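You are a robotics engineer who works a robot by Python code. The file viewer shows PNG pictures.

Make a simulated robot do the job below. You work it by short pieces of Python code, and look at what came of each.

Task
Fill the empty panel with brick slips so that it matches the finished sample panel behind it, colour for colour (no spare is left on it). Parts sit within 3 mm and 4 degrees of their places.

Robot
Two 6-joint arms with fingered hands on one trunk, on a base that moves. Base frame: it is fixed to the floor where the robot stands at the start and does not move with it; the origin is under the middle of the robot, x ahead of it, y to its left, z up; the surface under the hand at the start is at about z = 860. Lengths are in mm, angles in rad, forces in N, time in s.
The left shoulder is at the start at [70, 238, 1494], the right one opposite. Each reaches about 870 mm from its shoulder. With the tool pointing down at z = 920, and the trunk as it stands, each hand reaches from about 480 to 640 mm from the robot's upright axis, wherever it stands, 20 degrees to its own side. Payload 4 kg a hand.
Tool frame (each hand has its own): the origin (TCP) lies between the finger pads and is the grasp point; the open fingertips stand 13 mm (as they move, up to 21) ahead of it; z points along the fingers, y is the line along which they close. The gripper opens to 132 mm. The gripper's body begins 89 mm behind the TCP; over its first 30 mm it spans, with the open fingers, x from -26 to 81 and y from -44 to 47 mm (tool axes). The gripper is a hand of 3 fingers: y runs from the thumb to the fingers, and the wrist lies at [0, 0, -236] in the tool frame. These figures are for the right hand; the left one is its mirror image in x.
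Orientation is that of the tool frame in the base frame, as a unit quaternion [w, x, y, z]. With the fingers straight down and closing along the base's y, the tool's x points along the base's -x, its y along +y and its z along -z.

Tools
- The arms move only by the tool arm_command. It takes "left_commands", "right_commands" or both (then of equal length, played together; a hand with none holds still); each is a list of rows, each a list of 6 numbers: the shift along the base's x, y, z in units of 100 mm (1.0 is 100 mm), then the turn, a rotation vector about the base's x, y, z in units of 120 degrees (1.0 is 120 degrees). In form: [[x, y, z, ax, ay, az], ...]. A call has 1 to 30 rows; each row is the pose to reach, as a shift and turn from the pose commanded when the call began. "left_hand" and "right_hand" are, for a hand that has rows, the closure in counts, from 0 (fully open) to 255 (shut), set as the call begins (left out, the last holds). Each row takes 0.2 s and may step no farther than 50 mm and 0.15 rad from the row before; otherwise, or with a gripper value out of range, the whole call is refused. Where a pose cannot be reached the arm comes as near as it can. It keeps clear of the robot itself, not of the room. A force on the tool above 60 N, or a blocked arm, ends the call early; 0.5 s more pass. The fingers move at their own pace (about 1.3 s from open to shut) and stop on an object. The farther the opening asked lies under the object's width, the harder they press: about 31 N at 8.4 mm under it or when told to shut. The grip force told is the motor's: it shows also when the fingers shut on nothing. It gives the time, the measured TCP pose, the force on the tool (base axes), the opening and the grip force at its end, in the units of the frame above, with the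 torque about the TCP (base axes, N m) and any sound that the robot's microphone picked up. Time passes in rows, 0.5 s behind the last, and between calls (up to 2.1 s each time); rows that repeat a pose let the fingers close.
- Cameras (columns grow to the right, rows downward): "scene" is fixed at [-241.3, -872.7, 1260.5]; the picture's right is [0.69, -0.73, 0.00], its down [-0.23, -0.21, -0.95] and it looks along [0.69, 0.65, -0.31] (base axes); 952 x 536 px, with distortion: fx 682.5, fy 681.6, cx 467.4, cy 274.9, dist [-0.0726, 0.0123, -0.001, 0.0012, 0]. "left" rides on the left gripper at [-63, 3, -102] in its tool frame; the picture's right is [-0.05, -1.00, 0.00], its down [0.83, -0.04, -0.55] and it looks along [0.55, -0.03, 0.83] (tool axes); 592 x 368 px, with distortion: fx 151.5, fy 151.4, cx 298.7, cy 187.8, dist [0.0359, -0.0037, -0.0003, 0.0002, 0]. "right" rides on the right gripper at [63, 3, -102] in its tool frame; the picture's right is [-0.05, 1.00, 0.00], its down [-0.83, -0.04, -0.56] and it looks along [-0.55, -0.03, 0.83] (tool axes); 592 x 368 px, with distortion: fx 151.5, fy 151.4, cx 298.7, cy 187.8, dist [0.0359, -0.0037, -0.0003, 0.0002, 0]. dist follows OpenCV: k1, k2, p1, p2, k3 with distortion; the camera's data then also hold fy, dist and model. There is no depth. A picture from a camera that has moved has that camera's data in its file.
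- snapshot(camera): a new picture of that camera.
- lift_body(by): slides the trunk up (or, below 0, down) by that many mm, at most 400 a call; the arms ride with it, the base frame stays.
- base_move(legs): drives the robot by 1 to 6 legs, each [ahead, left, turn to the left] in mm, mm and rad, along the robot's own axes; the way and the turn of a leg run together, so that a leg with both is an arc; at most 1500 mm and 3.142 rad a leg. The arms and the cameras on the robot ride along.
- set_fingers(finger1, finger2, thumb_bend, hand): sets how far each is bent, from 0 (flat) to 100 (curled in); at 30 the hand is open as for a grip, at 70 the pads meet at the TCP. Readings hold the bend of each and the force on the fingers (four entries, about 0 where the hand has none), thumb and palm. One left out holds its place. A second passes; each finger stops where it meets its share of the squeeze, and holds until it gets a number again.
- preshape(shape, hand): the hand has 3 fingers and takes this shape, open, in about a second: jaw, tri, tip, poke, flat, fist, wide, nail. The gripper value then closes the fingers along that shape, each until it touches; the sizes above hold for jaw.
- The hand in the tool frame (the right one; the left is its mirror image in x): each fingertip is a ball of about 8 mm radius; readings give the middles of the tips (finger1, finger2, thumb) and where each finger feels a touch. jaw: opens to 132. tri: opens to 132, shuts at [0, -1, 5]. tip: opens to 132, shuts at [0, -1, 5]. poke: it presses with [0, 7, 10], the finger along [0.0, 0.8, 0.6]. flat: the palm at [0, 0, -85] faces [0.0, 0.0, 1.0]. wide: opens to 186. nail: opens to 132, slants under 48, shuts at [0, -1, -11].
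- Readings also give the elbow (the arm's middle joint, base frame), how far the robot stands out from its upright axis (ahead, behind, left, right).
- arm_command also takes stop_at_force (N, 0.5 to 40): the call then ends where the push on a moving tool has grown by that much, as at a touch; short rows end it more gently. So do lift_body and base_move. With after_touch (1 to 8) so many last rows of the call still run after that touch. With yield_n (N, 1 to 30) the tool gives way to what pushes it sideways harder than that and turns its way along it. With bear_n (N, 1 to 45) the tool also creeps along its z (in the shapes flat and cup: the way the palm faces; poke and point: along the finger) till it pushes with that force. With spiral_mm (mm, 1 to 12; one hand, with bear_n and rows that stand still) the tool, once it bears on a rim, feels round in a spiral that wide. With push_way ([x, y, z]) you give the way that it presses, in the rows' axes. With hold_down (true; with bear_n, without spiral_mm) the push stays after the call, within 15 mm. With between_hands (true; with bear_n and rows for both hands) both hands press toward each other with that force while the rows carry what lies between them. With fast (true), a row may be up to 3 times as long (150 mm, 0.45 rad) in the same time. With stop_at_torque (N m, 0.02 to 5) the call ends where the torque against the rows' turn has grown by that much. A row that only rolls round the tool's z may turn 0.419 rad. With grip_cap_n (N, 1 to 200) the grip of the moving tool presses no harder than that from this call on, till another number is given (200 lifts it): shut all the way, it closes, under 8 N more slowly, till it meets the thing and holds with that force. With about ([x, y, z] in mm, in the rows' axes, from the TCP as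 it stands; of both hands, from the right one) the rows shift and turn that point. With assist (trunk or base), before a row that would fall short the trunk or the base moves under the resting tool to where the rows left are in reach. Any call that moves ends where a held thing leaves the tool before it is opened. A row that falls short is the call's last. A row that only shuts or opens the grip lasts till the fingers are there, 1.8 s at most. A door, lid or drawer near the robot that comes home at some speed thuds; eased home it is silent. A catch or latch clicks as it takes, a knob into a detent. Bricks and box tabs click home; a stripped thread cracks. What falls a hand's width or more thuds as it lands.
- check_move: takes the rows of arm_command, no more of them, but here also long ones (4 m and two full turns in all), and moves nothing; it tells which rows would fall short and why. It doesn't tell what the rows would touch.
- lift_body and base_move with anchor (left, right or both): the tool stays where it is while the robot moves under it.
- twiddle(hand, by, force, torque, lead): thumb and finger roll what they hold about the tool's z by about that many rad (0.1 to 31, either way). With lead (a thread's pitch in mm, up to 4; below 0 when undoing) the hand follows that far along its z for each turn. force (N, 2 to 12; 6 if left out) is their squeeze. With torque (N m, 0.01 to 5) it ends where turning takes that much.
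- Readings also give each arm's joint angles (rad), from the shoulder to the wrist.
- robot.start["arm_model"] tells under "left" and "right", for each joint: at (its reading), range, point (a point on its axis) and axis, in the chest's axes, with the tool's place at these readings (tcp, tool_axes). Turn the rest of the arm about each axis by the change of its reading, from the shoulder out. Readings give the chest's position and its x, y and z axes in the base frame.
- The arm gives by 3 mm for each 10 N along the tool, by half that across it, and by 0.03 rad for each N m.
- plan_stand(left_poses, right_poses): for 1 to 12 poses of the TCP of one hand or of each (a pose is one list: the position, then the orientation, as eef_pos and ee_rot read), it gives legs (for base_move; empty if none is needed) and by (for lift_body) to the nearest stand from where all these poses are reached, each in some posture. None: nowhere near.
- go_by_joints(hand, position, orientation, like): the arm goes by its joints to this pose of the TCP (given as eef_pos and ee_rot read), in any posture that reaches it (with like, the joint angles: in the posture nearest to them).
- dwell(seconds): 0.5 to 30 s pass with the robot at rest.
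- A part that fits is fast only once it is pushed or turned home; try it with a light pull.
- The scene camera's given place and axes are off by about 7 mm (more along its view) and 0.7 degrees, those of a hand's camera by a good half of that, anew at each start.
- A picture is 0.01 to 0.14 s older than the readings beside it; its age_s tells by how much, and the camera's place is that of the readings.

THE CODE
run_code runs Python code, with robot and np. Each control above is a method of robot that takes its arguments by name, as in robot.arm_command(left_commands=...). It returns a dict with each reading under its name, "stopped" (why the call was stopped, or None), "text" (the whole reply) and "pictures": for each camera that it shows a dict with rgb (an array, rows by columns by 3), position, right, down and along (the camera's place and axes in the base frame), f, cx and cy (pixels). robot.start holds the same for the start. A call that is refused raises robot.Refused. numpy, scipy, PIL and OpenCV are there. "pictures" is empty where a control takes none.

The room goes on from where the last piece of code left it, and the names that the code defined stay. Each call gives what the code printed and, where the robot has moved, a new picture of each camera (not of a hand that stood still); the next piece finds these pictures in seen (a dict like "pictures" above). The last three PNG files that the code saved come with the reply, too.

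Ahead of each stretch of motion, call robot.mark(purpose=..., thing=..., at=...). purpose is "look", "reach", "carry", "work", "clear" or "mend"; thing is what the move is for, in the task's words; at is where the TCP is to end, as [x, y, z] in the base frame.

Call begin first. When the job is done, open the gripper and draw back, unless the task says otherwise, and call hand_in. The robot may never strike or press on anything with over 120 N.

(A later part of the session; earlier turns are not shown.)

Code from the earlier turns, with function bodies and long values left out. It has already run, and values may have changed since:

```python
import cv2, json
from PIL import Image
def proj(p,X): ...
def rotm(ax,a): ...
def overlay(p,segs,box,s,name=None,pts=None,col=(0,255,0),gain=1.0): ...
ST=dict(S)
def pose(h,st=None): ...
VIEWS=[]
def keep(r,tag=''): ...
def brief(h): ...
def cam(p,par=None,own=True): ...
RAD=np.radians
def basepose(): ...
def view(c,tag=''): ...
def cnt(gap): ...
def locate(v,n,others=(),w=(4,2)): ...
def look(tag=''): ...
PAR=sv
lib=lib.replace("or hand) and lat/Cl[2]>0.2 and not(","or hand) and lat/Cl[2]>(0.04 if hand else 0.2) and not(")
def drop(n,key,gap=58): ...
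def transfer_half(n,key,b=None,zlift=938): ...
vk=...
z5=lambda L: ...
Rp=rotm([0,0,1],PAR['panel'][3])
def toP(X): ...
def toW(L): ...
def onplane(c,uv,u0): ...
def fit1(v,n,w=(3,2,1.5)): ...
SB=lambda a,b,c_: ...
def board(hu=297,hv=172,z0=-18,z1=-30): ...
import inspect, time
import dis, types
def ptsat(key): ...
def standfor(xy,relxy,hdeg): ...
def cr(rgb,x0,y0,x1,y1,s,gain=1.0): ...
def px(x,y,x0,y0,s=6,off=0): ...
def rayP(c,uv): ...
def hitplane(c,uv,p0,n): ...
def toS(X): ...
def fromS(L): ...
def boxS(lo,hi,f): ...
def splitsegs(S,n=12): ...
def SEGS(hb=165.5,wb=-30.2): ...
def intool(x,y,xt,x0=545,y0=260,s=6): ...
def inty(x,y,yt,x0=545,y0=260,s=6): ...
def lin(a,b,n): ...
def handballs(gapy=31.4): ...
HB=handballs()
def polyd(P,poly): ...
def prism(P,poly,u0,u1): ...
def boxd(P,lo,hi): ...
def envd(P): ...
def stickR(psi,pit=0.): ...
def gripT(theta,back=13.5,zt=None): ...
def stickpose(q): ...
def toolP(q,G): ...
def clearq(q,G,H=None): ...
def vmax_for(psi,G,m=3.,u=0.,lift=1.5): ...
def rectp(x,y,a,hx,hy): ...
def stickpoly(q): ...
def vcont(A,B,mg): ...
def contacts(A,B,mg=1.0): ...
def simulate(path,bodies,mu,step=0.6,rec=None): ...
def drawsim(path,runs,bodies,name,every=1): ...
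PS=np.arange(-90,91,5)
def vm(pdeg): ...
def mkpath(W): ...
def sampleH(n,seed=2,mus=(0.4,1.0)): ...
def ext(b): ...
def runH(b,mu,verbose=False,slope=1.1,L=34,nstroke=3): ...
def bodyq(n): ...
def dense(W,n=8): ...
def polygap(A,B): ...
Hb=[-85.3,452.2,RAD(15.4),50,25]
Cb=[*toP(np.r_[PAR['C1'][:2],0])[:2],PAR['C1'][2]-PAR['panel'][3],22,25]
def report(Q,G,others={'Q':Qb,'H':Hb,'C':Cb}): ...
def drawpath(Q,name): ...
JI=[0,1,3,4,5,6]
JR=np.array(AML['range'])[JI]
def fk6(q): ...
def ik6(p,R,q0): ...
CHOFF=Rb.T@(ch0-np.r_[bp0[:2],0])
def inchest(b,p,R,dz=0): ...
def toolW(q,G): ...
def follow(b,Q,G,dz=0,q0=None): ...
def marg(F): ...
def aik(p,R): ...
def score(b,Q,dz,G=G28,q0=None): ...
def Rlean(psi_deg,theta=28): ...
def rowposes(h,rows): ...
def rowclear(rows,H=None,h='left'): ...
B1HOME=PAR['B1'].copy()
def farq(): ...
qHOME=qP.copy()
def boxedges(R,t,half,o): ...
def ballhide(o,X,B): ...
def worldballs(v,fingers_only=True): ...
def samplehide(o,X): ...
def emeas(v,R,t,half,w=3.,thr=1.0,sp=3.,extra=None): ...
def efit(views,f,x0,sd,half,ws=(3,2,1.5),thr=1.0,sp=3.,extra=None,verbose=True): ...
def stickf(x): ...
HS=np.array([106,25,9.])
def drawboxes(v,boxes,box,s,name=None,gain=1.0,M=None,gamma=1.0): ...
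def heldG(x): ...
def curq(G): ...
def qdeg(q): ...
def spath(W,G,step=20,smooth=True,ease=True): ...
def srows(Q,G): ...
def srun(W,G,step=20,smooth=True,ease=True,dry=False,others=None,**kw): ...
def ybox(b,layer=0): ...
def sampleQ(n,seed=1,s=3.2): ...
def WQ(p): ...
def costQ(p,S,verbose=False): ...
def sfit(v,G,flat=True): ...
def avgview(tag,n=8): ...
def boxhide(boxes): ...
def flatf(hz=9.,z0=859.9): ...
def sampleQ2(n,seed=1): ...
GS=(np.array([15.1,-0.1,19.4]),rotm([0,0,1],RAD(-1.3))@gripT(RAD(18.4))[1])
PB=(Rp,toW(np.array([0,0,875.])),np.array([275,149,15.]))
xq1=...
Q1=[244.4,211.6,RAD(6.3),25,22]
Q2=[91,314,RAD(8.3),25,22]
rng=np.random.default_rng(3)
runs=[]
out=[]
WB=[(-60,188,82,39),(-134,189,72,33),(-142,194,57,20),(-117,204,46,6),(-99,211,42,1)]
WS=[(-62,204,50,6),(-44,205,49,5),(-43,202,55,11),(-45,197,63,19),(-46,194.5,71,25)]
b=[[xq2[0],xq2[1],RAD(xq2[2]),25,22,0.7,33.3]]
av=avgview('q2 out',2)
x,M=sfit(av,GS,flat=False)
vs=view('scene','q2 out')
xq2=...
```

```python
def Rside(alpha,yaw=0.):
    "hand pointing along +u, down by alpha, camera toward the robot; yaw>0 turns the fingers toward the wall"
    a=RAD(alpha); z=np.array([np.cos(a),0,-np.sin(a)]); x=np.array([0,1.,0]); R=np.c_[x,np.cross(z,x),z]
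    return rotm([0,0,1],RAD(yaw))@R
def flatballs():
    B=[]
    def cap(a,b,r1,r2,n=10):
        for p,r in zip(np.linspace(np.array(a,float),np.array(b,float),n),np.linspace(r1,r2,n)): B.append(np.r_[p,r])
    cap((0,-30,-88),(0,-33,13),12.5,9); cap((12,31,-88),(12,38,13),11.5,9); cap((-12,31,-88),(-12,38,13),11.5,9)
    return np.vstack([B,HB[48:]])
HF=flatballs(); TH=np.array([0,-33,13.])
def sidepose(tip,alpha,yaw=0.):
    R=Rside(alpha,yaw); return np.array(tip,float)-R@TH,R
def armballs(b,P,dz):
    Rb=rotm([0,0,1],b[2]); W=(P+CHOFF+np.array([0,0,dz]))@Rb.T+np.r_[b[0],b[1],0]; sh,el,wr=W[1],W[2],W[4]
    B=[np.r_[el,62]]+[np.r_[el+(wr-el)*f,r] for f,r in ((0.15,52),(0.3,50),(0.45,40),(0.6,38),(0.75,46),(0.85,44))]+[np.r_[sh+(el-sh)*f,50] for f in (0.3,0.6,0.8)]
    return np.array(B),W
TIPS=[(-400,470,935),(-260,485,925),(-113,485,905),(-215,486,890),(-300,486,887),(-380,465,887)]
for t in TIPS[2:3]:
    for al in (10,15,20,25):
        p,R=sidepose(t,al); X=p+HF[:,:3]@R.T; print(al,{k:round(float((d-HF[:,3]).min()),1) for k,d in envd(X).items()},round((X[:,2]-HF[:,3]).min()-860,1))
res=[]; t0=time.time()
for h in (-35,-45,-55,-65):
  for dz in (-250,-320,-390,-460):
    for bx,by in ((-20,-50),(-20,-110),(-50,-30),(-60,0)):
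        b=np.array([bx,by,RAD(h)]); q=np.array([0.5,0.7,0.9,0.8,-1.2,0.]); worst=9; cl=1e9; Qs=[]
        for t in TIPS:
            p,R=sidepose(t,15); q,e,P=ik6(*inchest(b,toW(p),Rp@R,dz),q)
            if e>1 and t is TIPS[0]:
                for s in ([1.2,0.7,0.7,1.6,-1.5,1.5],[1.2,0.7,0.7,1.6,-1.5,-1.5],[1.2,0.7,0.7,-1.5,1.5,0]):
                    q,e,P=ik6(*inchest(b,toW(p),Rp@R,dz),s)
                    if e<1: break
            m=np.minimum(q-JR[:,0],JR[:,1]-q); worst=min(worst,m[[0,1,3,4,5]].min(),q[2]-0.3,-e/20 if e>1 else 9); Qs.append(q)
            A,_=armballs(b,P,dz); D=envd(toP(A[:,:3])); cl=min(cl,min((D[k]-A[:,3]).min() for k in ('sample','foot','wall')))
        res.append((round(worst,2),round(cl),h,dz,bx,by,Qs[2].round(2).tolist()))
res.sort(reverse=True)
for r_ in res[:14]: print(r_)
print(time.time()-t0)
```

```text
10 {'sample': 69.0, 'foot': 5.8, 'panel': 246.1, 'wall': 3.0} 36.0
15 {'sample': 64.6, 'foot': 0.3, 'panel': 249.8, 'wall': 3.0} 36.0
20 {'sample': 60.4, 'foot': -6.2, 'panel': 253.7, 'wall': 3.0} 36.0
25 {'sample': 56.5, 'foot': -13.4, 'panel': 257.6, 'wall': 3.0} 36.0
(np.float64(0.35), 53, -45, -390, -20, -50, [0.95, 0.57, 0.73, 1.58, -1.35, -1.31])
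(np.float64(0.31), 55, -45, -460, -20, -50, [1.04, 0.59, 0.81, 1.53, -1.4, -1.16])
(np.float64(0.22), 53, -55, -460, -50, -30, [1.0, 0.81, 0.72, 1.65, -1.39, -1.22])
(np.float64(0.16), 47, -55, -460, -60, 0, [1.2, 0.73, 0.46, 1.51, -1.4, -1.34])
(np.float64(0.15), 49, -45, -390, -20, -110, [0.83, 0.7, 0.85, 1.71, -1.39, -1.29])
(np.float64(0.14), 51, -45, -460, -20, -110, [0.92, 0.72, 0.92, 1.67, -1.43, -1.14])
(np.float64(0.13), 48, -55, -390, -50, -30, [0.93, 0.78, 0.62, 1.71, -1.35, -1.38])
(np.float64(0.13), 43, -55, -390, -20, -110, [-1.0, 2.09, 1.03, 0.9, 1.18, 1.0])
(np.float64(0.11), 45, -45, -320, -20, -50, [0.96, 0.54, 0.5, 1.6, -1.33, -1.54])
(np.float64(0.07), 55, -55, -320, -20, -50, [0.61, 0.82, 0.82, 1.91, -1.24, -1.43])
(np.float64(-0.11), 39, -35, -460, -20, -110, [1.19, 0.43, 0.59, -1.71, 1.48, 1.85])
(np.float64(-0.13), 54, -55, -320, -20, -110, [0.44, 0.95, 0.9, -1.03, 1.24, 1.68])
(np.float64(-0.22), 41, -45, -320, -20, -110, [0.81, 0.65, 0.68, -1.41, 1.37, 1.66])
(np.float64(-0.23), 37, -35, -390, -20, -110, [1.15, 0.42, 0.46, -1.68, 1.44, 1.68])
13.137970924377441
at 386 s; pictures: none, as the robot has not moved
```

```python
best=[]
for vv in VIEWS:
    if vv['cam']=='scene' or 'st' not in vv: continue
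    try: c=cam(vv)
    except Exception: continue
    b=vv['st'].get('robot x, y, heading')
    if b is None: continue
    X=np.array([b[0],b[1],1280.]); d=X-np.asarray(c['position']); cz=d@np.asarray(c['along'])/np.linalg.norm(d)
    uv=np.ravel(proj(c,X)) if cz>0.1 else np.array([-1,-1])
    if 0<uv[0]<592 and 0<uv[1]<368: best.append((vv['id'],vv['cam'],vv['tag'],uv.round().tolist()))
print(best[:40])
vv=VIEWS[165]; c=cam(vv); b=vv['st']['robot x, y, heading']; print(b)
im=vv['rgb'].copy()
for z in (860,1000,1100,1200,1280):
    t=np.linspace(0,2*np.pi,60); P=np.c_[b[0]+100*np.cos(t),b[1]+100*np.sin(t),np.full(60,z)]
    cv2.polylines(im,[proj(c,P).round().astype(np.int32)],True,(0,255,0),1)
Image.fromarray(np.clip(im.astype(float)*1.6,0,255).astype(np.uint8)).save('a.png')
print(robot.start['text'][:1500])
```

```text
[]
[-62.0, -285.9, -1.227]
t: 0.0
left_eef_pos: [535.2, 314.9, 1092.6]
left_ee_rot: [-0.001, -0.001, 1.0, 0.001]
left_force: [-0.6, -0.3, 0.2]
left_torque: [0.02, -0.02, -0.02]
left_finger_gap: 131.6
left_grasp_force: 0.0
left_shape: jaw
left_bend: [30.0, 30.0, 30.0]
left_finger forces: [0.0, 0.0, 0.0, 0.0, 0.0, 0.0]
left_fingertips: [[-11.8, 74.2, 5.4], [12.0, 73.8, 3.7], [-0.4, -74.6, 3.9]]
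left_joint angles: [0.449, 0.216, 0.0, 1.552, 0.215, -1.998, 1.566]
left_elbow: [233.4, 305.2, 1224.0]
right_eef_pos: [602.6, -149.1, 1067.1]
right_ee_rot: [0.0, 0.0, 1.0, 0.0]
right_force: [0.3, -0.2, 0.2]
right_torque: [-0.02, -0.01, 0.0]
right_finger_gap: 132.1
right_grasp_force: 0.1
right_shape: jaw
right_bend: [30.0, 30.0, 30.0]
right_finger forces: [0.0, 0.1, 0.0, 0.0, 0.1, 0.0]
right_fingertips: [[11.9, 74.5, 5.6], [-11.7, 74.4, 4.6], [-0.2, -75.1, 3.4]]
right_joint angles: [0.656, -0.183, 0.0, 1.134, -0.148, -1.794, -1.492]
right_elbow: [284.7, -179.5, 1264.6]
trunk travel left (down, up): [-940.0, 0.0]
robot x, y, heading: [-1.4, -2.0, 0.0]
stands out: [643.0, 235.0, 398.0, 301.0]
chest position: [5.9, 1.7, 1494.0]
chest axes: [[1.0, 0.0, -0.0032], [0.0, 1.0, -0.0006], [0.0032, 0.0006, 1.0]]
at 386 s; pictures: a.png
```

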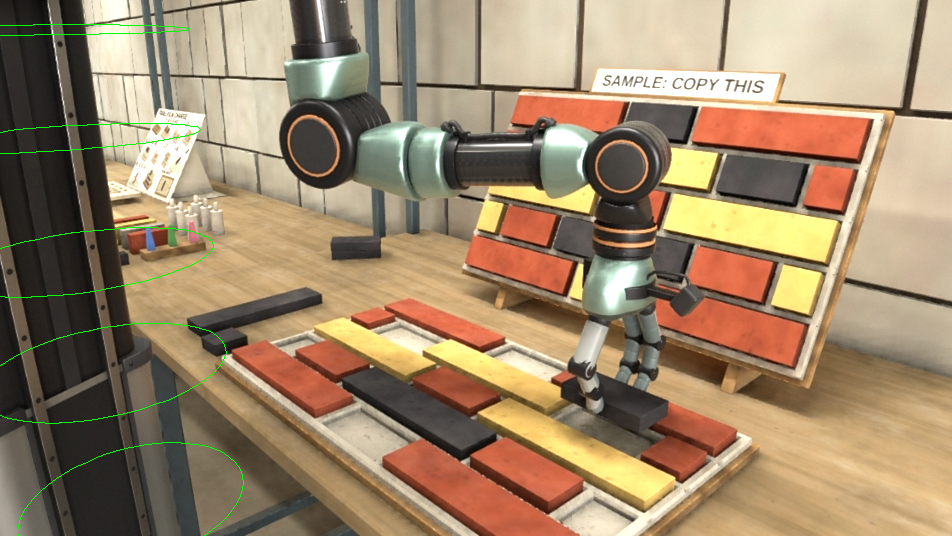

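```python
def lineP(a,b,n=10): return splitsegs([(toW(np.array(a,float)),toW(np.array(b,float)))],n)
SG=lineP((-209,454,860),(-209,427,1080))+lineP((-193,454,860),(-193,427,1080))+lineP((-209,454,860),(-209,272,860))+lineP((-600,521,860),(300,521,860),30)+lineP((192,454,860),(192,272,860))+lineP((192,454,860),(192,427,1080))
Image.fromarray(overlay(cam(vk),SG,(300,40,592,260),4)).save('a.png')
VM=np.array([vmax_for(RAD(p),GS) for p in PS]); print([(p,round(vm(p),1)) for p in (-5,0,5,10)],[round(vmax_for(RAD(p),GS),1) for p in (3,4,6,7)])
def sampleH(n,seed=2,mus=(0.2,0.42)):
    rng=np.random.default_rng(seed); S=[]
    for i in range(n):
        h=[-85.0+rng.normal(0,2.5),453.5+rng.normal(0,2.5),RAD(15.4+rng.normal(0,2)),50,25,3.3,55.9*rng.uniform(0.55,1.0)]
        S.append(([h],rng.uniform(*mus)))
    return S
for W in ([(-122,190,4),(-134,243,4)],[(-118,190,4),(-130,243,4)],[(-128,190,5),(-138,244,5)],[(-112,190,2),(-126,241,2)]):
    out=[]
    for b,mu in sampleH(12):
        tr,j=simulate(mkpath(W),b,mu,step=0.8); e=tr[-1,0]; P=np.array(rectp(*e,50,25)); out.append([e[0],e[1],np.degrees(e[2]),P[0,0],P[0,1],P[1,1]])
    out=np.array(out); print(W,'\n',out.mean(0).round(1),out.min(0).round(1),out.max(0).round(1))
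```

```text
[(-5, 234.0), (0, 238.5), (5, 242.5), (10, 237.9)] [241.2, 242.0, 241.6, 240.7]
[(-122, 190, 4), (-134, 243, 4)] 
 [ -80.8  476.3   -7.1 -133.5  457.6  445.4] [ -82.9  475.2  -12.  -135.8  455.4  440.6] [ -78.2  477.3   -3.5 -131.3  461.4  449.2]
[(-118, 190, 4), (-130, 243, 4)] 
 [ -81.1  476.9   -6.5 -133.6  457.7  446.4] [ -83.3  476.3  -10.3 -135.9  455.7  443. ] [ -78.6  477.4   -3.7 -131.3  460.9  449.2]
[(-128, 190, 5), (-138, 244, 5)] 
 [ -79.4  476.4   -7.5 -132.2  458.1  445.1] [ -81.3  475.1  -12.7 -134.4  456.2  439.8] [ -76.6  478.2   -3.4 -130.   461.9  450.2]
[(-112, 190, 2), (-126, 241, 2)] 
 [ -82.6  476.    -5.5 -134.7  456.   446.4] [ -84.8  475.2   -9.9 -137.1  453.7  442.3] [ -80.2  476.6   -2.5 -132.3  459.5  449.4]
at 386 s; pictures: a.png
```

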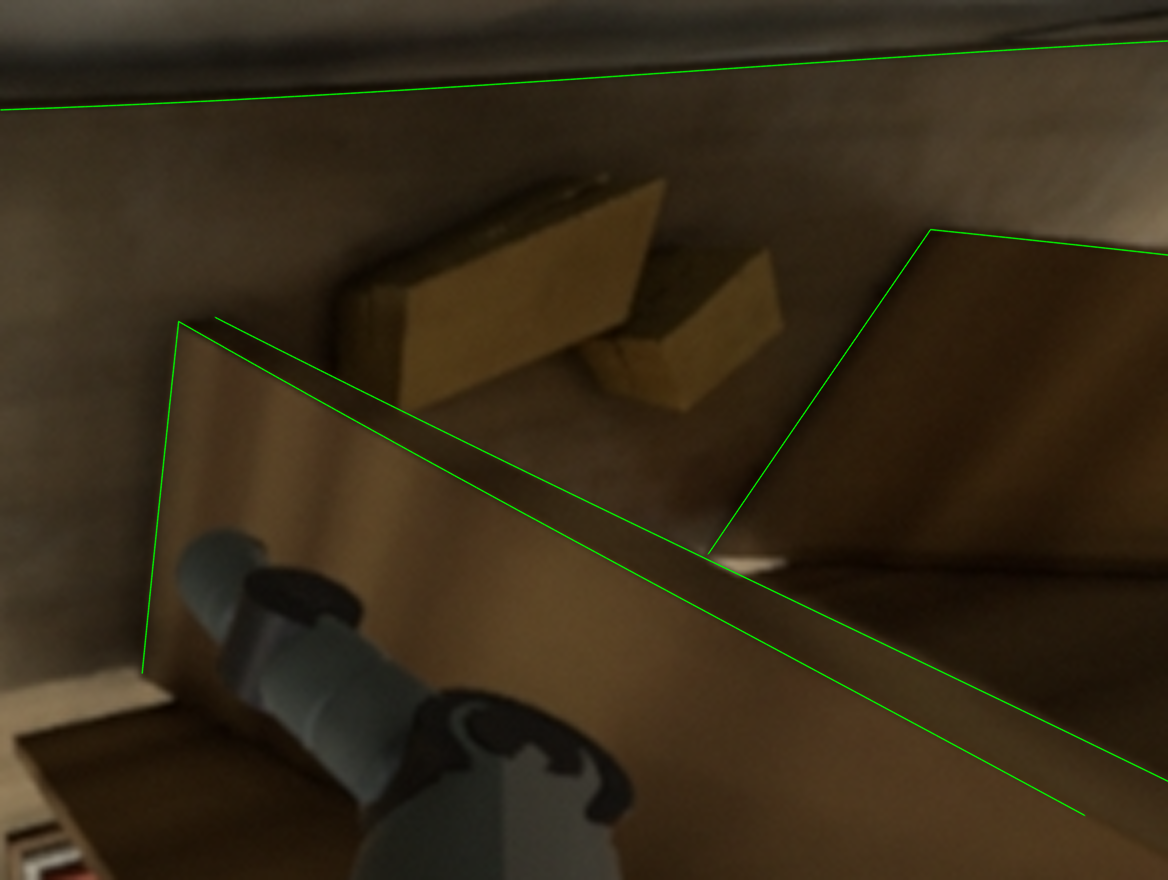

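```python
W1=[(-6,200,3),(-6,241,3),(-41,241,3),(-38,225,3),(-38,188,3)]
for W2 in ([(-134,188,2),(-143,241,2)],[(-130,188,1),(-137,240,1)],[(-132,188,3),(-141,242,3)]):
    out=[]
    for b,mu in sampleH(14):
        tr,j=simulate(mkpath(W1+W2),b,mu,step=0.9); e=tr[-1,0]; P=np.array(rectp(*e,50,25)); out.append([*tr[3,0,:2],np.degrees(tr[3,0,2]),e[0],e[1],np.degrees(e[2]),P[0,0],P[0,1],P[1,1],np.hypot(e[0]-b[0][0],e[1]-b[0][1]),np.degrees(e[2]-b[0][2])])
    out=np.array(out); print(W2,'\n',out.mean(0).round(1),'\n',out.min(0).round(1),'\n',out.max(0).round(1))
Q2=[148.8,213.7,RAD(19.9),25,22]
WA=[(-50,196,60,21),(-40,200,40,5),(-15,200,15,1),(-5,212,4,0.8),(-5,240.5,3.5,0.8)]
report(dense([qdeg(curq(GS)[0])]+WA,3)[3:],GS,{'Q2':Q2,'H':Hb})
```

```text
[(-134, 188, 2), (-143, 241, 2)] 
 [-109.3  457.7   11.2 -107.6  476.9   -3.4 -159.   454.9  449.    33.3  -18.6] 
 [-110.1  453.1    6.2 -109.3  476.8   -5.1 -160.9  453.7  447.5   29.3  -22. ] 
 [-107.8  464.1   14.8 -106.7  477.    -2.1 -157.7  456.4  450.    37.3  -14.4]
[(-130, 188, 1), (-137, 240, 1)] 
 [-109.3  457.7   11.2 -107.6  476.5   -1.7 -158.3  453.   450.1   33.   -16.9] 
 [-110.1  453.1    6.2 -110.1  476.5   -2.3 -160.8  452.4  449.6   28.7  -19.6] 
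 [-107.8  464.1   14.8 -106.   476.6   -1.1 -156.4  453.6  450.5   36.4  -12.5]
[(-132, 188, 3), (-141, 242, 3)] 
 [-109.3  457.7   11.2 -108.6  477.6   -3.  -159.9  455.3  450.    34.6  -18.2] 
 [-110.1  453.1    6.2 -111.   477.6   -3.2 -162.3  455.2  449.8   30.   -21. ] 
 [-107.8  464.1   14.8 -107.2  477.8   -2.8 -158.5  455.5  450.3   38.1  -13.5]
   h_sample (4.4, [-5.0, 240.0, 3.0, 1.0])
   h_panel (4.1, [-41.0, 200.0, 41.0, 5.0])
   s_sample (9.3, [-50.0, 197.0, 57.0, 19.0])
   s_panel (11.7, [-49.0, 197.0, 56.0, 18.0])
   Q2 (np.float64(6.5), [-48.0, 194.0, 68.0, 26.0])
   H (np.float64(12.7), [-5.0, 240.0, 3.0, 1.0])
at 386 s; pictures: none, as the robot has not moved
```

```python
robot.mark(purpose='work',thing='yellow half slip',at=[int(a) for a in toolW(np.array([-41,241,RAD(3),0.8]),GS)[0]])
srun(WA,GS,step=14,stop_at_force=5)
av=avgview('h right',1); x,M=sfit(av,GS)
dq=np.array(qdeg(curq(GS)[0]))[:3]-x[:3]; print('offset',dq)
vgo=min(241.5,241.0+dq[1]*0.5)
srun([(-14,vgo,2.8,0.8),(-43,vgo,2.0,0.8)],GS,step=8,smooth=False,stop_at_force=7)
av=avgview('h nudged',1); x,M=sfit(av,GS)
drawboxes(av,[(*stickf(x),HS)],(150,100,450,300),4,'a.png',M=M);
```

```text
t 390.7 stick [-5.7, 242.0, 3.6, 0.7] pitch 0.06 F [ 0.3 -1.6 -1.3] T [ 0.01 -0.05  0.  ] fingers [14.6, 14.2, 0.0, 0.1, 28.8, 0.0] None
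fit n [65] res 0.21 x [ -4.53 240.85   4.08 860.59   0.1    0.31] sd [0.14 0.25 0.23 0.28 0.14 0.38]
 in hand [15.3  0.1 19.4] turn [-0.3   0.07  0.48] tips [[5.0, -29.8, 10.6], [27.5, -30.8, 17.8], [17.3, 29.4, 15.3]]
offset [ 0.03  0.15 -0.48]
t 392.6 stick [-42.5, 242.4, 2.4, 0.1] pitch 0.18 F [ 2.4  0.8 -2. ] T [ 0.02 -0.08 -0.3 ] fingers [14.0, 16.3, 0.0, 0.1, 28.2, 0.0] None
fit n [68] res 0.2 x [-42.99 240.04   3.8  859.57   0.13   0.1 ] sd [0.13 0.19 0.23 0.21 0.17 0.34]
 in hand [15.6  0.3 19. ] turn [-0.29 -0.    1.54] tips [[5.9, -29.8, 10.1], [28.3, -30.4, 17.4], [17.1, 29.6, 14.9]]
at 393 s; pictures: scene, left, a.png
```

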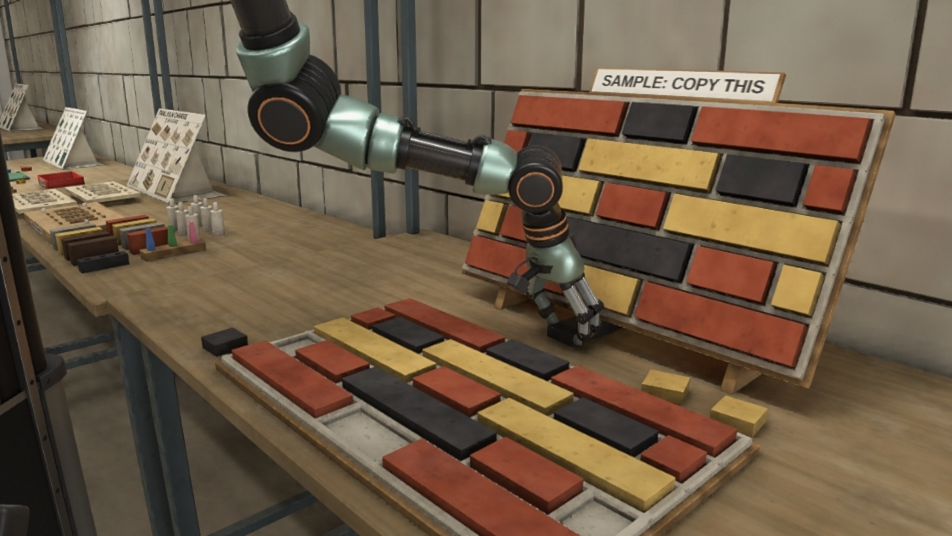

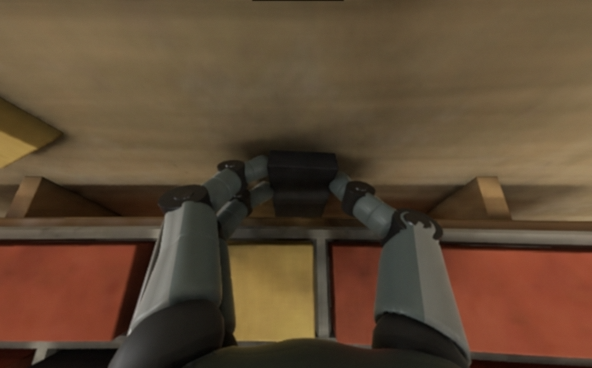

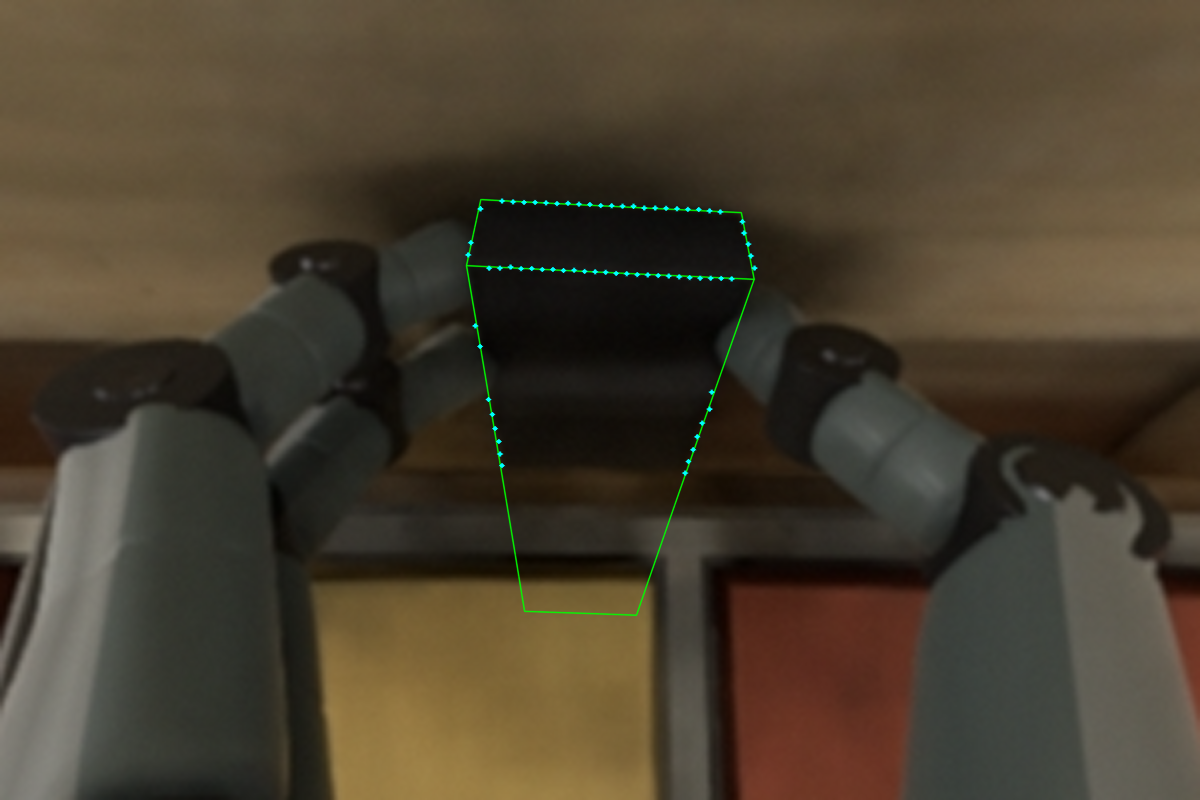

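```python
robot.mark(purpose='work',thing='yellow half slip',at=[int(a) for a in toolW(np.array([-141,242,RAD(3),0.8]),GS)[0]])
WB=[(-36,232,3.5,0.8),(-40,195,3,0.8),(-62,186,2,0.8),(-118,186,2,0.8),(-132,192,2.6,0.8)]
report(dense([qdeg(curq(GS)[0])]+WB,3)[3:],GS,{'H':[-109,456,RAD(12),50,25]})
srun(WB,GS,step=14,stop_at_force=6)
av=avgview('h front',1); x,M=sfit(av,GS); dq=np.array(qdeg(curq(GS)[0]))[:3]-x[:3]; print('offset',dq)
srun([(-141+dq[0],241.3,3+dq[2],0.8)],GS,step=9,smooth=False,stop_at_force=7)
av=avgview('h pushed',1); x,M=sfit(av,GS); print(np.array(stickpoly([x[0],x[1],RAD(x[2])])).round(1))
```

```text
h_sample (8.4, [-38.0, 236.0, 3.0, 0.0])
   h_panel (12.5, [-64.0, 186.0, 2.0, 1.0])
   s_sample (16.5, [-36.0, 233.0, 3.0, 1.0])
   s_foot (39.6, [-132.0, 192.0, 3.0, 1.0])
   s_panel (19.1, [-61.0, 186.0, 2.0, 1.0])
   H (np.float64(3.5), [-38.0, 236.0, 3.0, 0.0])
t 398.9 stick [-134.1, 192.0, 2.1, 2.9] pitch 0.52 F [ 0.2  0.5 -1.9] T [-0.01 -0.06 -0.03] fingers [14.2, 15.2, 0.0, 0.0, 29.2, 0.0] None
fit n [81] res 0.41 x [-133.66  193.65    3.18  859.8    -0.89    0.06] sd [0.21 0.32 0.17 0.31 0.29 0.4 ]
 in hand [14.3 -0.  21.7] turn [-0.01  1.25  1.21] tips [[4.2, -30.0, 12.9], [26.8, -30.8, 19.7], [15.9, 29.3, 17.7]]
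offset [ 0.16 -1.25 -1.18]
t 401.3 stick [-141.2, 241.7, 1.8, 1.0] pitch 0.43 F [ 0.4 -3.1 -1.4] T [ 0.04 -0.05  0.04] fingers [14.5, 14.9, 0.0, 0.0, 29.6, 0.1] None
fit n [66] res 0.2 x [-139.67  240.86    2.37  859.75    0.09    0.34] sd [0.12 0.19 0.21 0.22 0.14 0.36]
 in hand [15.7  0.2 19.1] turn [-0.23  0.37  0.55] tips [[5.4, -29.7, 10.3], [27.9, -30.6, 17.5], [17.7, 29.5, 15.1]]
[[-114.7  239.8]
 [-105.9  451.6]
 [-155.9  453.7]
 [-164.6  241.9]]
at 401 s; pictures: scene, left
```

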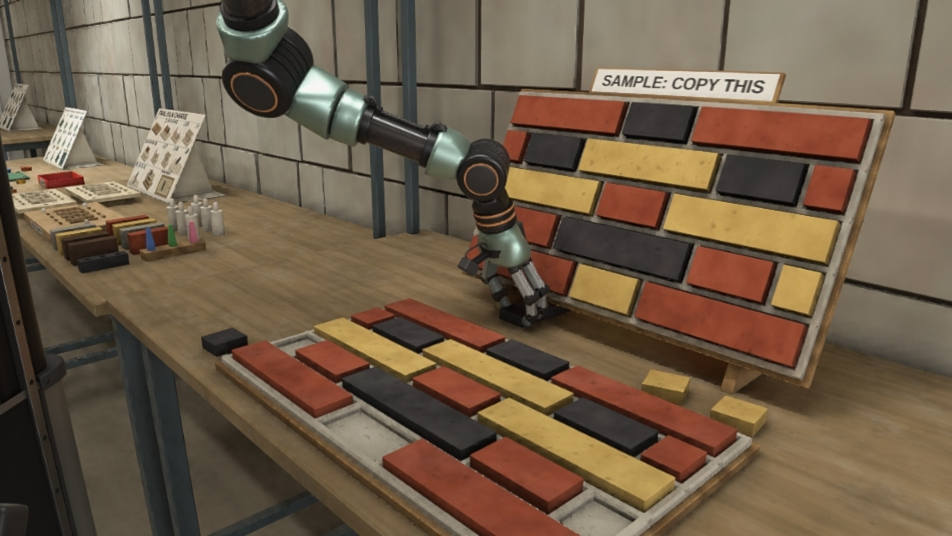

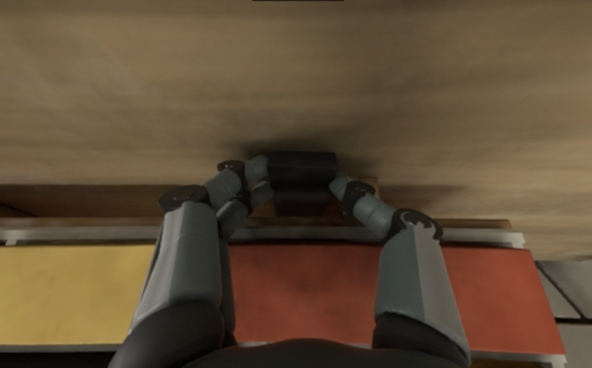

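```python
GS=(np.array([15.4,0.1,19.2]),rotm([0,0,1],RAD(-0.9))@gripT(RAD(18.6))[1])
WR=[(-138,205,1,1),(-122,186,-6,3),(-92,183,-16,7),(-45,184,-32,13),(5,186,-50,21),(34,187,-66,32),(28,187,-79,39),(-80,187,-82,40),(-200,187,-85,40),(-290,188,-98,40),(-365,186,-130,32),(-415,150,-160,15),(-437,88,-179,3),(qHOME[0],qHOME[1],np.degrees(qHOME[2]),0.3)]
report(dense([qdeg(curq(GS)[0])]+WR,3)[3:],GS,{'Q2':Q2,'C':Cb})
Qw=np.array([[u,v_,RAD(p),l] for u,v_,p,l in WR]); print(follow(basepose(),Qw,GS,q0=np.array(ST['left_joint angles'])[JI]).round(2))
```

```text
h_sample (11.9, [-140.0, 231.0, 2.0, 0.0])
   h_foot (27.1, [-140.0, 231.0, 2.0, 0.0])
   h_panel (12.3, [3.0, 186.0, -49.0, 21.0])
   s_sample (8.4, [11.0, 186.0, -52.0, 22.0])
   s_foot (14.1, [-41.0, 184.0, -33.0, 14.0])
   s_panel (4.5, [-32.0, 184.0, -36.0, 15.0])
   C (np.float64(34.8), [-440.0, 71.0, -182.0, 0.0])
[[-0.32  0.63  1.52  0.37 -1.01 -0.63  0.02]
 [-0.31  0.57  1.57  0.29 -1.1  -0.49  0.02]
 [-0.21  0.49  1.55  0.21 -1.23 -0.36  0.02]
 [-0.05  0.38  1.46  0.12 -1.38 -0.14  0.12]
 [ 0.12  0.29  1.33  0.06 -1.49  0.12  0.14]
 [ 0.2   0.27  1.27  0.1  -1.55  0.38  0.02]
 [ 0.18  0.31  1.31  0.18 -1.58  0.6   0.01]
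 [-0.09  0.57  1.5   0.47 -1.51  0.7   0.01]
 [-0.44  0.91  1.57  0.8  -1.23  0.81  0.03]
 [-0.72  1.14  1.51  1.09 -0.93  0.99  0.01]
 [-0.82  1.18  1.34  1.35 -0.86  1.28  0.01]
 [-0.82  1.1   1.19  1.52 -0.91  1.53  0.16]
 [-0.94  1.07  1.21  1.69 -0.85  1.71  0.15]
 [-0.97  1.05  1.22  1.71 -0.83  1.73  0.  ]]
at 401 s; pictures: none, as the robot has not moved
```

```python
robot.mark(purpose='carry',thing='spare long black slip, back to its place',at=[int(a) for a in toolW(qHOME,GS)[0]])
srun(WR[:7],GS,step=14)
srun(WR[7:10],GS,step=20)
v=look('stick back 1'); x,M=sfit(v,GS,flat=False)
```

```text
t 407.6 stick [28.2, 187.7, -78.6, 41.2] pitch 10.25 F [-0.5 -0.1 -2.1] T [ 0.03  0.   -0.09] fingers [13.8, 15.5, 0.0, 0.0, 28.8, 0.0] None
t 412.4 stick [-293.0, 186.9, -98.2, 38.7] pitch 10.82 F [-0.1  0.2 -1.6] T [ 0.02  0.04 -0.06] fingers [13.1, 16.6, 0.1, 0.0, 29.3, 0.0] None
fit n [107] res 0.28 x [-292.08  187.37  -97.45  897.02   10.19   -0.98] sd [0.21 0.15 0.07 0.35 0.1  0.5 ]
 in hand [15.1  0.2 20.6] turn [0.75 0.46 0.8 ] tips [[5.1, -29.7, 11.2], [27.6, -30.5, 18.4], [16.8, 29.5, 17.0]]
at 412 s; pictures: scene, left
```

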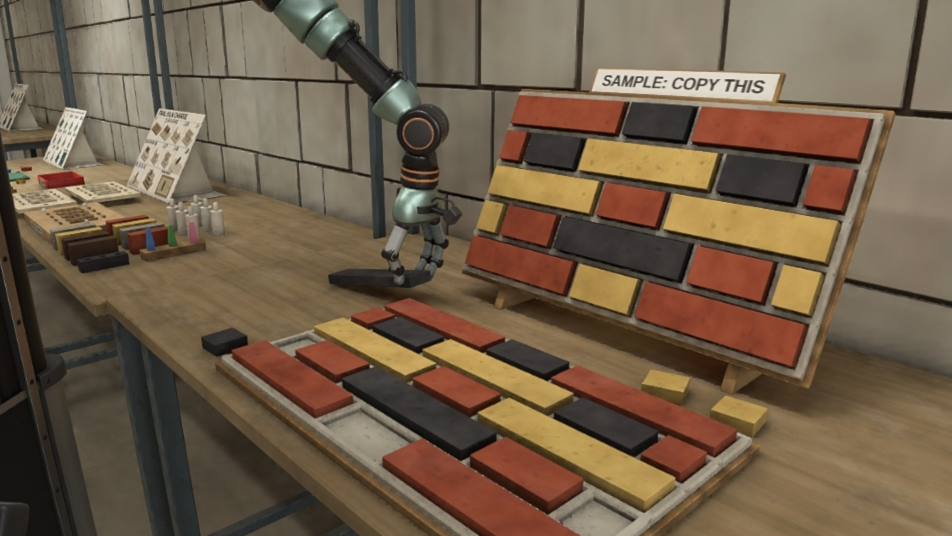

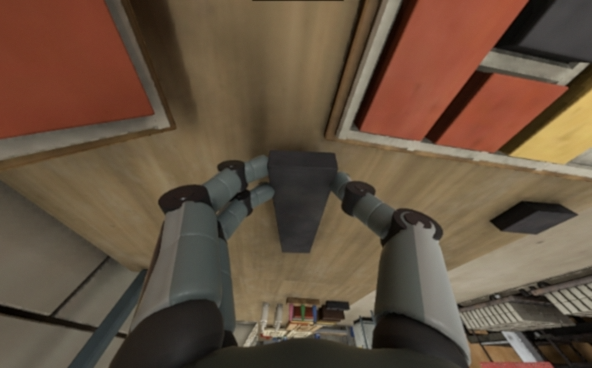

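```python
GS=(np.array([15.3,0.2,19.8]),rotm([0,0,1],RAD(-0.3))@gripT(RAD(18.4))[1])
srun(WR[10:],GS,step=20)
robot.mark(purpose='clear',thing='spare long black slip',at=[int(a) for a in pose('left')[0]])
r=keep(robot.arm_command(left_commands=[[0,0,0,0,0,0]],left_hand=cnt(66))); brief('left')
v=look('B1 home'); PAR['B1']=B1HOME.copy(); locate(v,'B1',w=(6,4,2)); print(B1HOME,np.degrees(B1HOME[2]))
```

```text
t 417.0 stick [-439.6, 71.3, -181.2, 1.4] pitch 0.44 F [ 0.5 -0.2 -1.7] T [-0.01  0.03 -0.01] fingers [13.0, 16.6, 0.0, 0.0, 29.5, 0.0] None
left t=418.2 pos [363.5  45.2 880.7] yaw -3.60 tilt [ 1.14 17.93] F [-0.2, 0.4, 0.3] T [0.01, 0.03, 0.03] gap 64.8 grip 0.2 base [-114.3, -269.4, -0.959] stopped None
Traceback (most recent call last):
  File "code153", line 5, in <module>
    v=look('B1 home'); PAR['B1']=B1HOME.copy(); locate(v,'B1',w=(6,4,2)); print(B1HOME,np.degrees(B1HOME[2]))
                                                ~~~~~~^^^^^^^^^^^^^^^^^^
TypeError: 'int' object is not callable
at 418 s; pictures: scene, left
```

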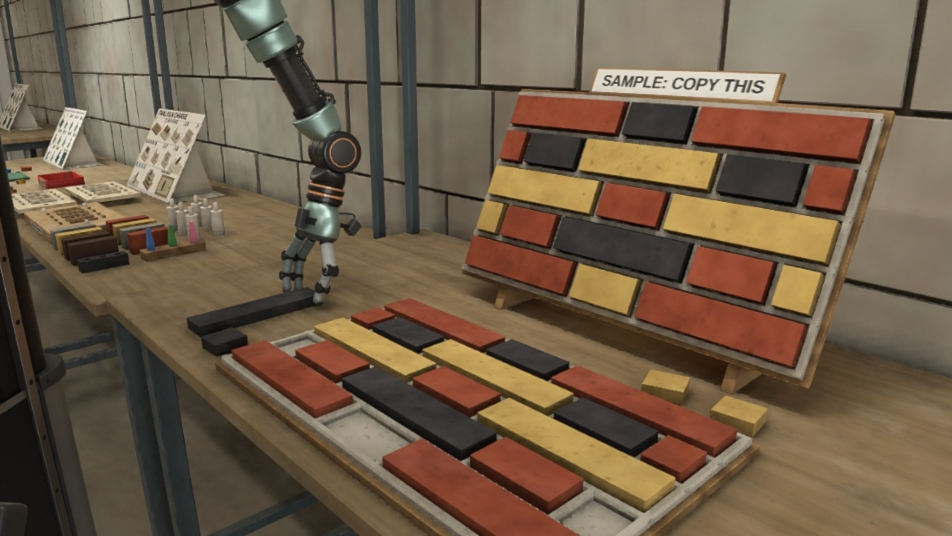

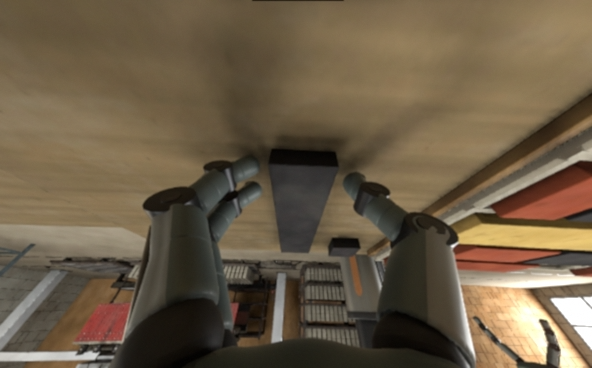

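```python
import types, builtins, traceback
def called_globals(fn):
    out=set()
    def walk(co):
        for ins in dis.get_instructions(co):
            if ins.opname=='LOAD_GLOBAL': out.add((ins.argval,'NULL' in ins.argrepr))
        for c_ in co.co_consts:
            if isinstance(c_,types.CodeType): walk(c_)
    walk(fn.__code__); return out
g=globals(); bad={}; data={}
for name,fn in list(g.items()):
    if isinstance(fn,types.FunctionType) and fn.__globals__ is g:
        for nm,called in called_globals(fn):
            if nm in g:
                if called and not callable(g[nm]): bad.setdefault(nm,[]).append(name)
                elif not callable(g[nm]) and not isinstance(g[nm],types.ModuleType): data.setdefault(nm,[]).append(name)
print(bad); print({k:(type(g[k]).__name__,getattr(g[k],'shape',None),v_[:3]) for k,v_ in data.items()})
for k in sorted(g):
    if k.startswith('lib') and isinstance(g[k],str):
        for nm in bad:
            if 'def %s('%nm in g[k] or '\n%s='%nm in g[k]: print(nm,'in',k)
```

```text
{'dv': ['model_edges', 'pc', 'sc_', 'ribmeas']}
{'AM': ('dict', None, ['fk', 'ik', 'fkJ']), 'IDX': ('list', None, ['ik', 'fkJ']), 'COLS': ('list', None, ['layout']), 'ROWS': ('list', None, ['layout']), 'Rs': ('ndarray', (3, 3), ['samp_edges']), 'ts_': ('ndarray', (3,), ['samp_edges']), 'ST': ('dict', None, ['pose', 'keep', 'brief']), 'VIEWS': ('list', None, ['keep', 'snap', 'solve']), 'robot': ('Robot', <function Robot.__getattr__.<locals>.call at 0x7f0867a64d60>, ['chk', 'go', 'snap']), 'PAR': ('dict', None, ['dims', 'objT', 'cam']), 'OBJ': ('dict', None, ['objT', 'osize', 'model_edges']), 'FR': ('dict', None, ['osize', 'model_edges', 'cell_at']), 'DN': ('list', None, ['model_edges']), 'Z0': ('ndarray', (9,), ['model_edges', 'pc', 'sc_']), 'CELL':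 ('dict', None, ['model_edges', 'cellpose', 'cell_at']), 'RIB': ('str', None, ['model_edges']), 'SD': ('dict', None, ['solve', 'rep', 'inhand']), 'PRI': ('dict', None, ['solve', 'setpri', 'view']), 'pts': ('list', None, ['ptres']), 'GX': ('ndarray', (31,), ['reachmap', 'interp', 'margin_rel']), 'GY': ('ndarray', (35,), ['reachmap', 'interp', 'margin_rel']), 'OKF': ('ndarray', (31, 35), ['plan']), 'BS': ('ndarray', (2794, 3), ['plan']), 'n': ('str', None, ['pad']), 'MNT': ('dict', None, ['tool_of']), 'RMF': ('dict', None, ['margin_rel']), 'RM': ('dict', None, ['margin_rel']), 'RSEG': ('list', None, ['ribprofiles']), 'BLUR': ('dict', None, ['ribcost']), 'RIBP': ('ndarray', (4,), ['ribcost']), 'NAME': ('dict', None, ['thing']), 'KIND': ('dict', None, ['thing']), 'PL': ('list', None, ['refine']), 'tp': ('ndarray', (3,), ['toP', 'toW']), 'Rp': ('ndarray', (3, 3), ['toP', 'toW', 'onplane']), 't_': ('ndarray', (3,), ['SB', 'board']), 'R_': ('ndarray', (3, 3), ['SB', 'board']), 'cs_': ('ndarray', (3,), ['toS', 'fromS']), 'Ls': ('ndarray', (3, 3), ['toS', 'fromS']), 'o_': ('ndarray', (3,), ['intool', 'inty']), 'Rh_': ('ndarray', (3, 3), ['intool', 'inty']), 'Th': ('ndarray', (3,), ['intool', 'inty']), 'cc': ('dict', None, ['intool', 'inty']), 'SPROF': ('list', None, ['envd', 'samplehide']), 'HB': ('ndarray', (63, 4), ['clearq', 'rowclear', 'flatballs']), 'SPTS': ('ndarray', (156, 3), ['clearq']), 'FEET': ('list', None, ['simulate', 'drawsim', 'drawpath']), 'VM': ('ndarray', (37,), ['vm']), 'PS': ('ndarray', (37,), ['vm']), 'Qb': ('list', None, ['drawpath']), 'Hb': ('list', None, ['drawpath']), 'Cb': ('list', None, ['drawpath']), 'JP': ('ndarray', (6, 3), ['fk6']), 'AML': ('dict', None, ['fk6']), 'J0': ('ndarray', (6,), ['fk6']), 'JA': ('ndarray', (6, 3), ['fk6']), 'JR': ('ndarray',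 (6, 2), ['ik6', 'marg']), 'CHOFF': ('ndarray', (3,), ['inchest', 'armballs']), 'HS': ('ndarray', (3,), ['sfit']), 'TH': ('ndarray', (3,), ['sidepose'])}
dv in lib
at 418 s; pictures: none, as the robot has not moved
```

```python
import ast
for node in ast.parse(lib).body:
    src=ast.get_source_segment(lib,node)
    if (isinstance(node,ast.FunctionDef) and node.name=='dv') or (isinstance(node,ast.Assign) and getattr(node.targets[0],'id','')=='dv'): print(src); exec(src)
locate(v,'B1',w=(6,4,2)); print(B1HOME,np.degrees(B1HOME[2]))
def libsrc(name):
    out=None
    for k in ['lib']+['lib%d'%i for i in range(2,20)]:
        if k in globals():
            for node in ast.parse(globals()[k]).body:
                if isinstance(node,ast.FunctionDef) and node.name==name: out=ast.get_source_segment(globals()[k],node)
    return out
for f in ('pick','aim','lower2','carry','gyaw','objT','osize','look','view','tool_of','letgo','release','placed'): print(libsrc(f))
```

```text
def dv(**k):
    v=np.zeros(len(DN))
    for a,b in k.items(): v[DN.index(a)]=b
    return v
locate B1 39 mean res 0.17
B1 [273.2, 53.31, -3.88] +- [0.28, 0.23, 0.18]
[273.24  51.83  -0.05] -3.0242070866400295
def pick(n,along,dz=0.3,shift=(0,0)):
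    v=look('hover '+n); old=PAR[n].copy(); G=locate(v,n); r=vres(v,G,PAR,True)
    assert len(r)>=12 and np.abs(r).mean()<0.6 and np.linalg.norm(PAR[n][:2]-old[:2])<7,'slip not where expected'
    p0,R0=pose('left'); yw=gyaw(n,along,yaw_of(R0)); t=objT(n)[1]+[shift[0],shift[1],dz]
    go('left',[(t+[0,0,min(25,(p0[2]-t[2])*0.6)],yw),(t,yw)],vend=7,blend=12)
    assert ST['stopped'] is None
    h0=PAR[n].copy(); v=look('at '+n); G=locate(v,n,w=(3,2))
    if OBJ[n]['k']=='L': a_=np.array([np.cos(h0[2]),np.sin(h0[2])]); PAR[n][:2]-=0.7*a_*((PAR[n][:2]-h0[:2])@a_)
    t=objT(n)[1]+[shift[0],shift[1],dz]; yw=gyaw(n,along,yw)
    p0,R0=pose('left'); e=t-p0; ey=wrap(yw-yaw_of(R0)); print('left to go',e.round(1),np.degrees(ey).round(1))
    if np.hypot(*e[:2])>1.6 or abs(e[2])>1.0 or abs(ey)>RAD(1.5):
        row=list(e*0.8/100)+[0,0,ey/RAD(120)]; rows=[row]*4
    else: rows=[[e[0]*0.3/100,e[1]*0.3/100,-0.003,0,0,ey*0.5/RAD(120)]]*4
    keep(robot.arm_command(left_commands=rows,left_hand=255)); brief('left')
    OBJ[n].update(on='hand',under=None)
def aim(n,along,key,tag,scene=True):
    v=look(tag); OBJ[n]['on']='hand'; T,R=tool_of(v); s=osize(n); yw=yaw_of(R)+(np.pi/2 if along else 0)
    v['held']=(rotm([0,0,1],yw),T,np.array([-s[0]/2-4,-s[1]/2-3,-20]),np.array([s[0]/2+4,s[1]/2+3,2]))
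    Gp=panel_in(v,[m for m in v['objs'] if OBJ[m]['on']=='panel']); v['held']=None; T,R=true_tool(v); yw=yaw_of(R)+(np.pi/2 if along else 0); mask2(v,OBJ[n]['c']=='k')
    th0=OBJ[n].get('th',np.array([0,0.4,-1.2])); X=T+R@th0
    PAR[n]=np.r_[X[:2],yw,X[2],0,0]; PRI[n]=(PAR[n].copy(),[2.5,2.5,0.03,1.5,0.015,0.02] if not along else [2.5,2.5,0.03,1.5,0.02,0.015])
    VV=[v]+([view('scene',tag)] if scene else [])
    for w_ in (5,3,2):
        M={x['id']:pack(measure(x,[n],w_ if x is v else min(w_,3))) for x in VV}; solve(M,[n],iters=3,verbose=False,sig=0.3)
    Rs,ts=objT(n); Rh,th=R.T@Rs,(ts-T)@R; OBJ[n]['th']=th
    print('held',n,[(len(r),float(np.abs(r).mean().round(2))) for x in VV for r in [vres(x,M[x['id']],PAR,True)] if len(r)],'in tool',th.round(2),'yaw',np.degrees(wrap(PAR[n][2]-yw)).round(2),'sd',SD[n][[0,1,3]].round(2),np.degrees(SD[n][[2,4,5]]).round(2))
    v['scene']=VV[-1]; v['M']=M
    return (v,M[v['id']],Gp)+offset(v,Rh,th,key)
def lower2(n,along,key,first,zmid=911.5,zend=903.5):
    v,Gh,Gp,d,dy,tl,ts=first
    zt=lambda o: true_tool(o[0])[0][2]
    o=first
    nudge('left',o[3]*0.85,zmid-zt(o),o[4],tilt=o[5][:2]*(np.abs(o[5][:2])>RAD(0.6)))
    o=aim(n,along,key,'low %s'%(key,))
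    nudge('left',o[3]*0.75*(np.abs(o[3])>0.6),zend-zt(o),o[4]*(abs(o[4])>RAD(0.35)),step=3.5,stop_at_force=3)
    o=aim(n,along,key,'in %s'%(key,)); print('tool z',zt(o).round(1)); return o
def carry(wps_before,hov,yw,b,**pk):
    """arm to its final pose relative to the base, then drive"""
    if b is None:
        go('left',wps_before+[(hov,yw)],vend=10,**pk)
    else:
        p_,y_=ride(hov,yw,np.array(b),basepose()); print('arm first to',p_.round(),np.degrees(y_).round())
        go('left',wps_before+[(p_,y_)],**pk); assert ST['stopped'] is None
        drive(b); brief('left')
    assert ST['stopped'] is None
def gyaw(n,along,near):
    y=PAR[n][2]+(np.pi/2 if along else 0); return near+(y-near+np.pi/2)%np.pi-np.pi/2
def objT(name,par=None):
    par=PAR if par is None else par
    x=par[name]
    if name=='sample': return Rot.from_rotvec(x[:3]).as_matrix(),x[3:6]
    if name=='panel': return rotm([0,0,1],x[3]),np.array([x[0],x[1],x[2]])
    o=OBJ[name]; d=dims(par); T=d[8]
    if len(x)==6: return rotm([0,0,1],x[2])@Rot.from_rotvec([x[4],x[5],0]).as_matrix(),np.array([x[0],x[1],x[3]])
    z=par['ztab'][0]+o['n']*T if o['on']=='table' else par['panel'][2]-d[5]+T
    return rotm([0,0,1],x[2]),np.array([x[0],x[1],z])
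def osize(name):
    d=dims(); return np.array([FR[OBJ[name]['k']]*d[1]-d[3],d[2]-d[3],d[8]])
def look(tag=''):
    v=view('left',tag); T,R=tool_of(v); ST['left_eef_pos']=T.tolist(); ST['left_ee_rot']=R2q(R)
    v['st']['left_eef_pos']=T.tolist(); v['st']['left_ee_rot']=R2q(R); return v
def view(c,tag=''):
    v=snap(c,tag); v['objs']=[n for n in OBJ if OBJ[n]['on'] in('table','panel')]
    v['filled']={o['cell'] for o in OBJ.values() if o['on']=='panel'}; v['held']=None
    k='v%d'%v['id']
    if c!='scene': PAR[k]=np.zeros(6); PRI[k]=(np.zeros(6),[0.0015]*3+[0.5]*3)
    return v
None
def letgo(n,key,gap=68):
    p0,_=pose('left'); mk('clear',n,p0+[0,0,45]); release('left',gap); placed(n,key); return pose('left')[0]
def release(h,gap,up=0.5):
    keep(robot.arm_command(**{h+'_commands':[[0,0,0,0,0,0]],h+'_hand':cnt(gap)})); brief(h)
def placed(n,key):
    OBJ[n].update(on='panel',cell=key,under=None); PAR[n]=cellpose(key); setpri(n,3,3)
at 418 s; pictures: none, as the robot has not moved
```

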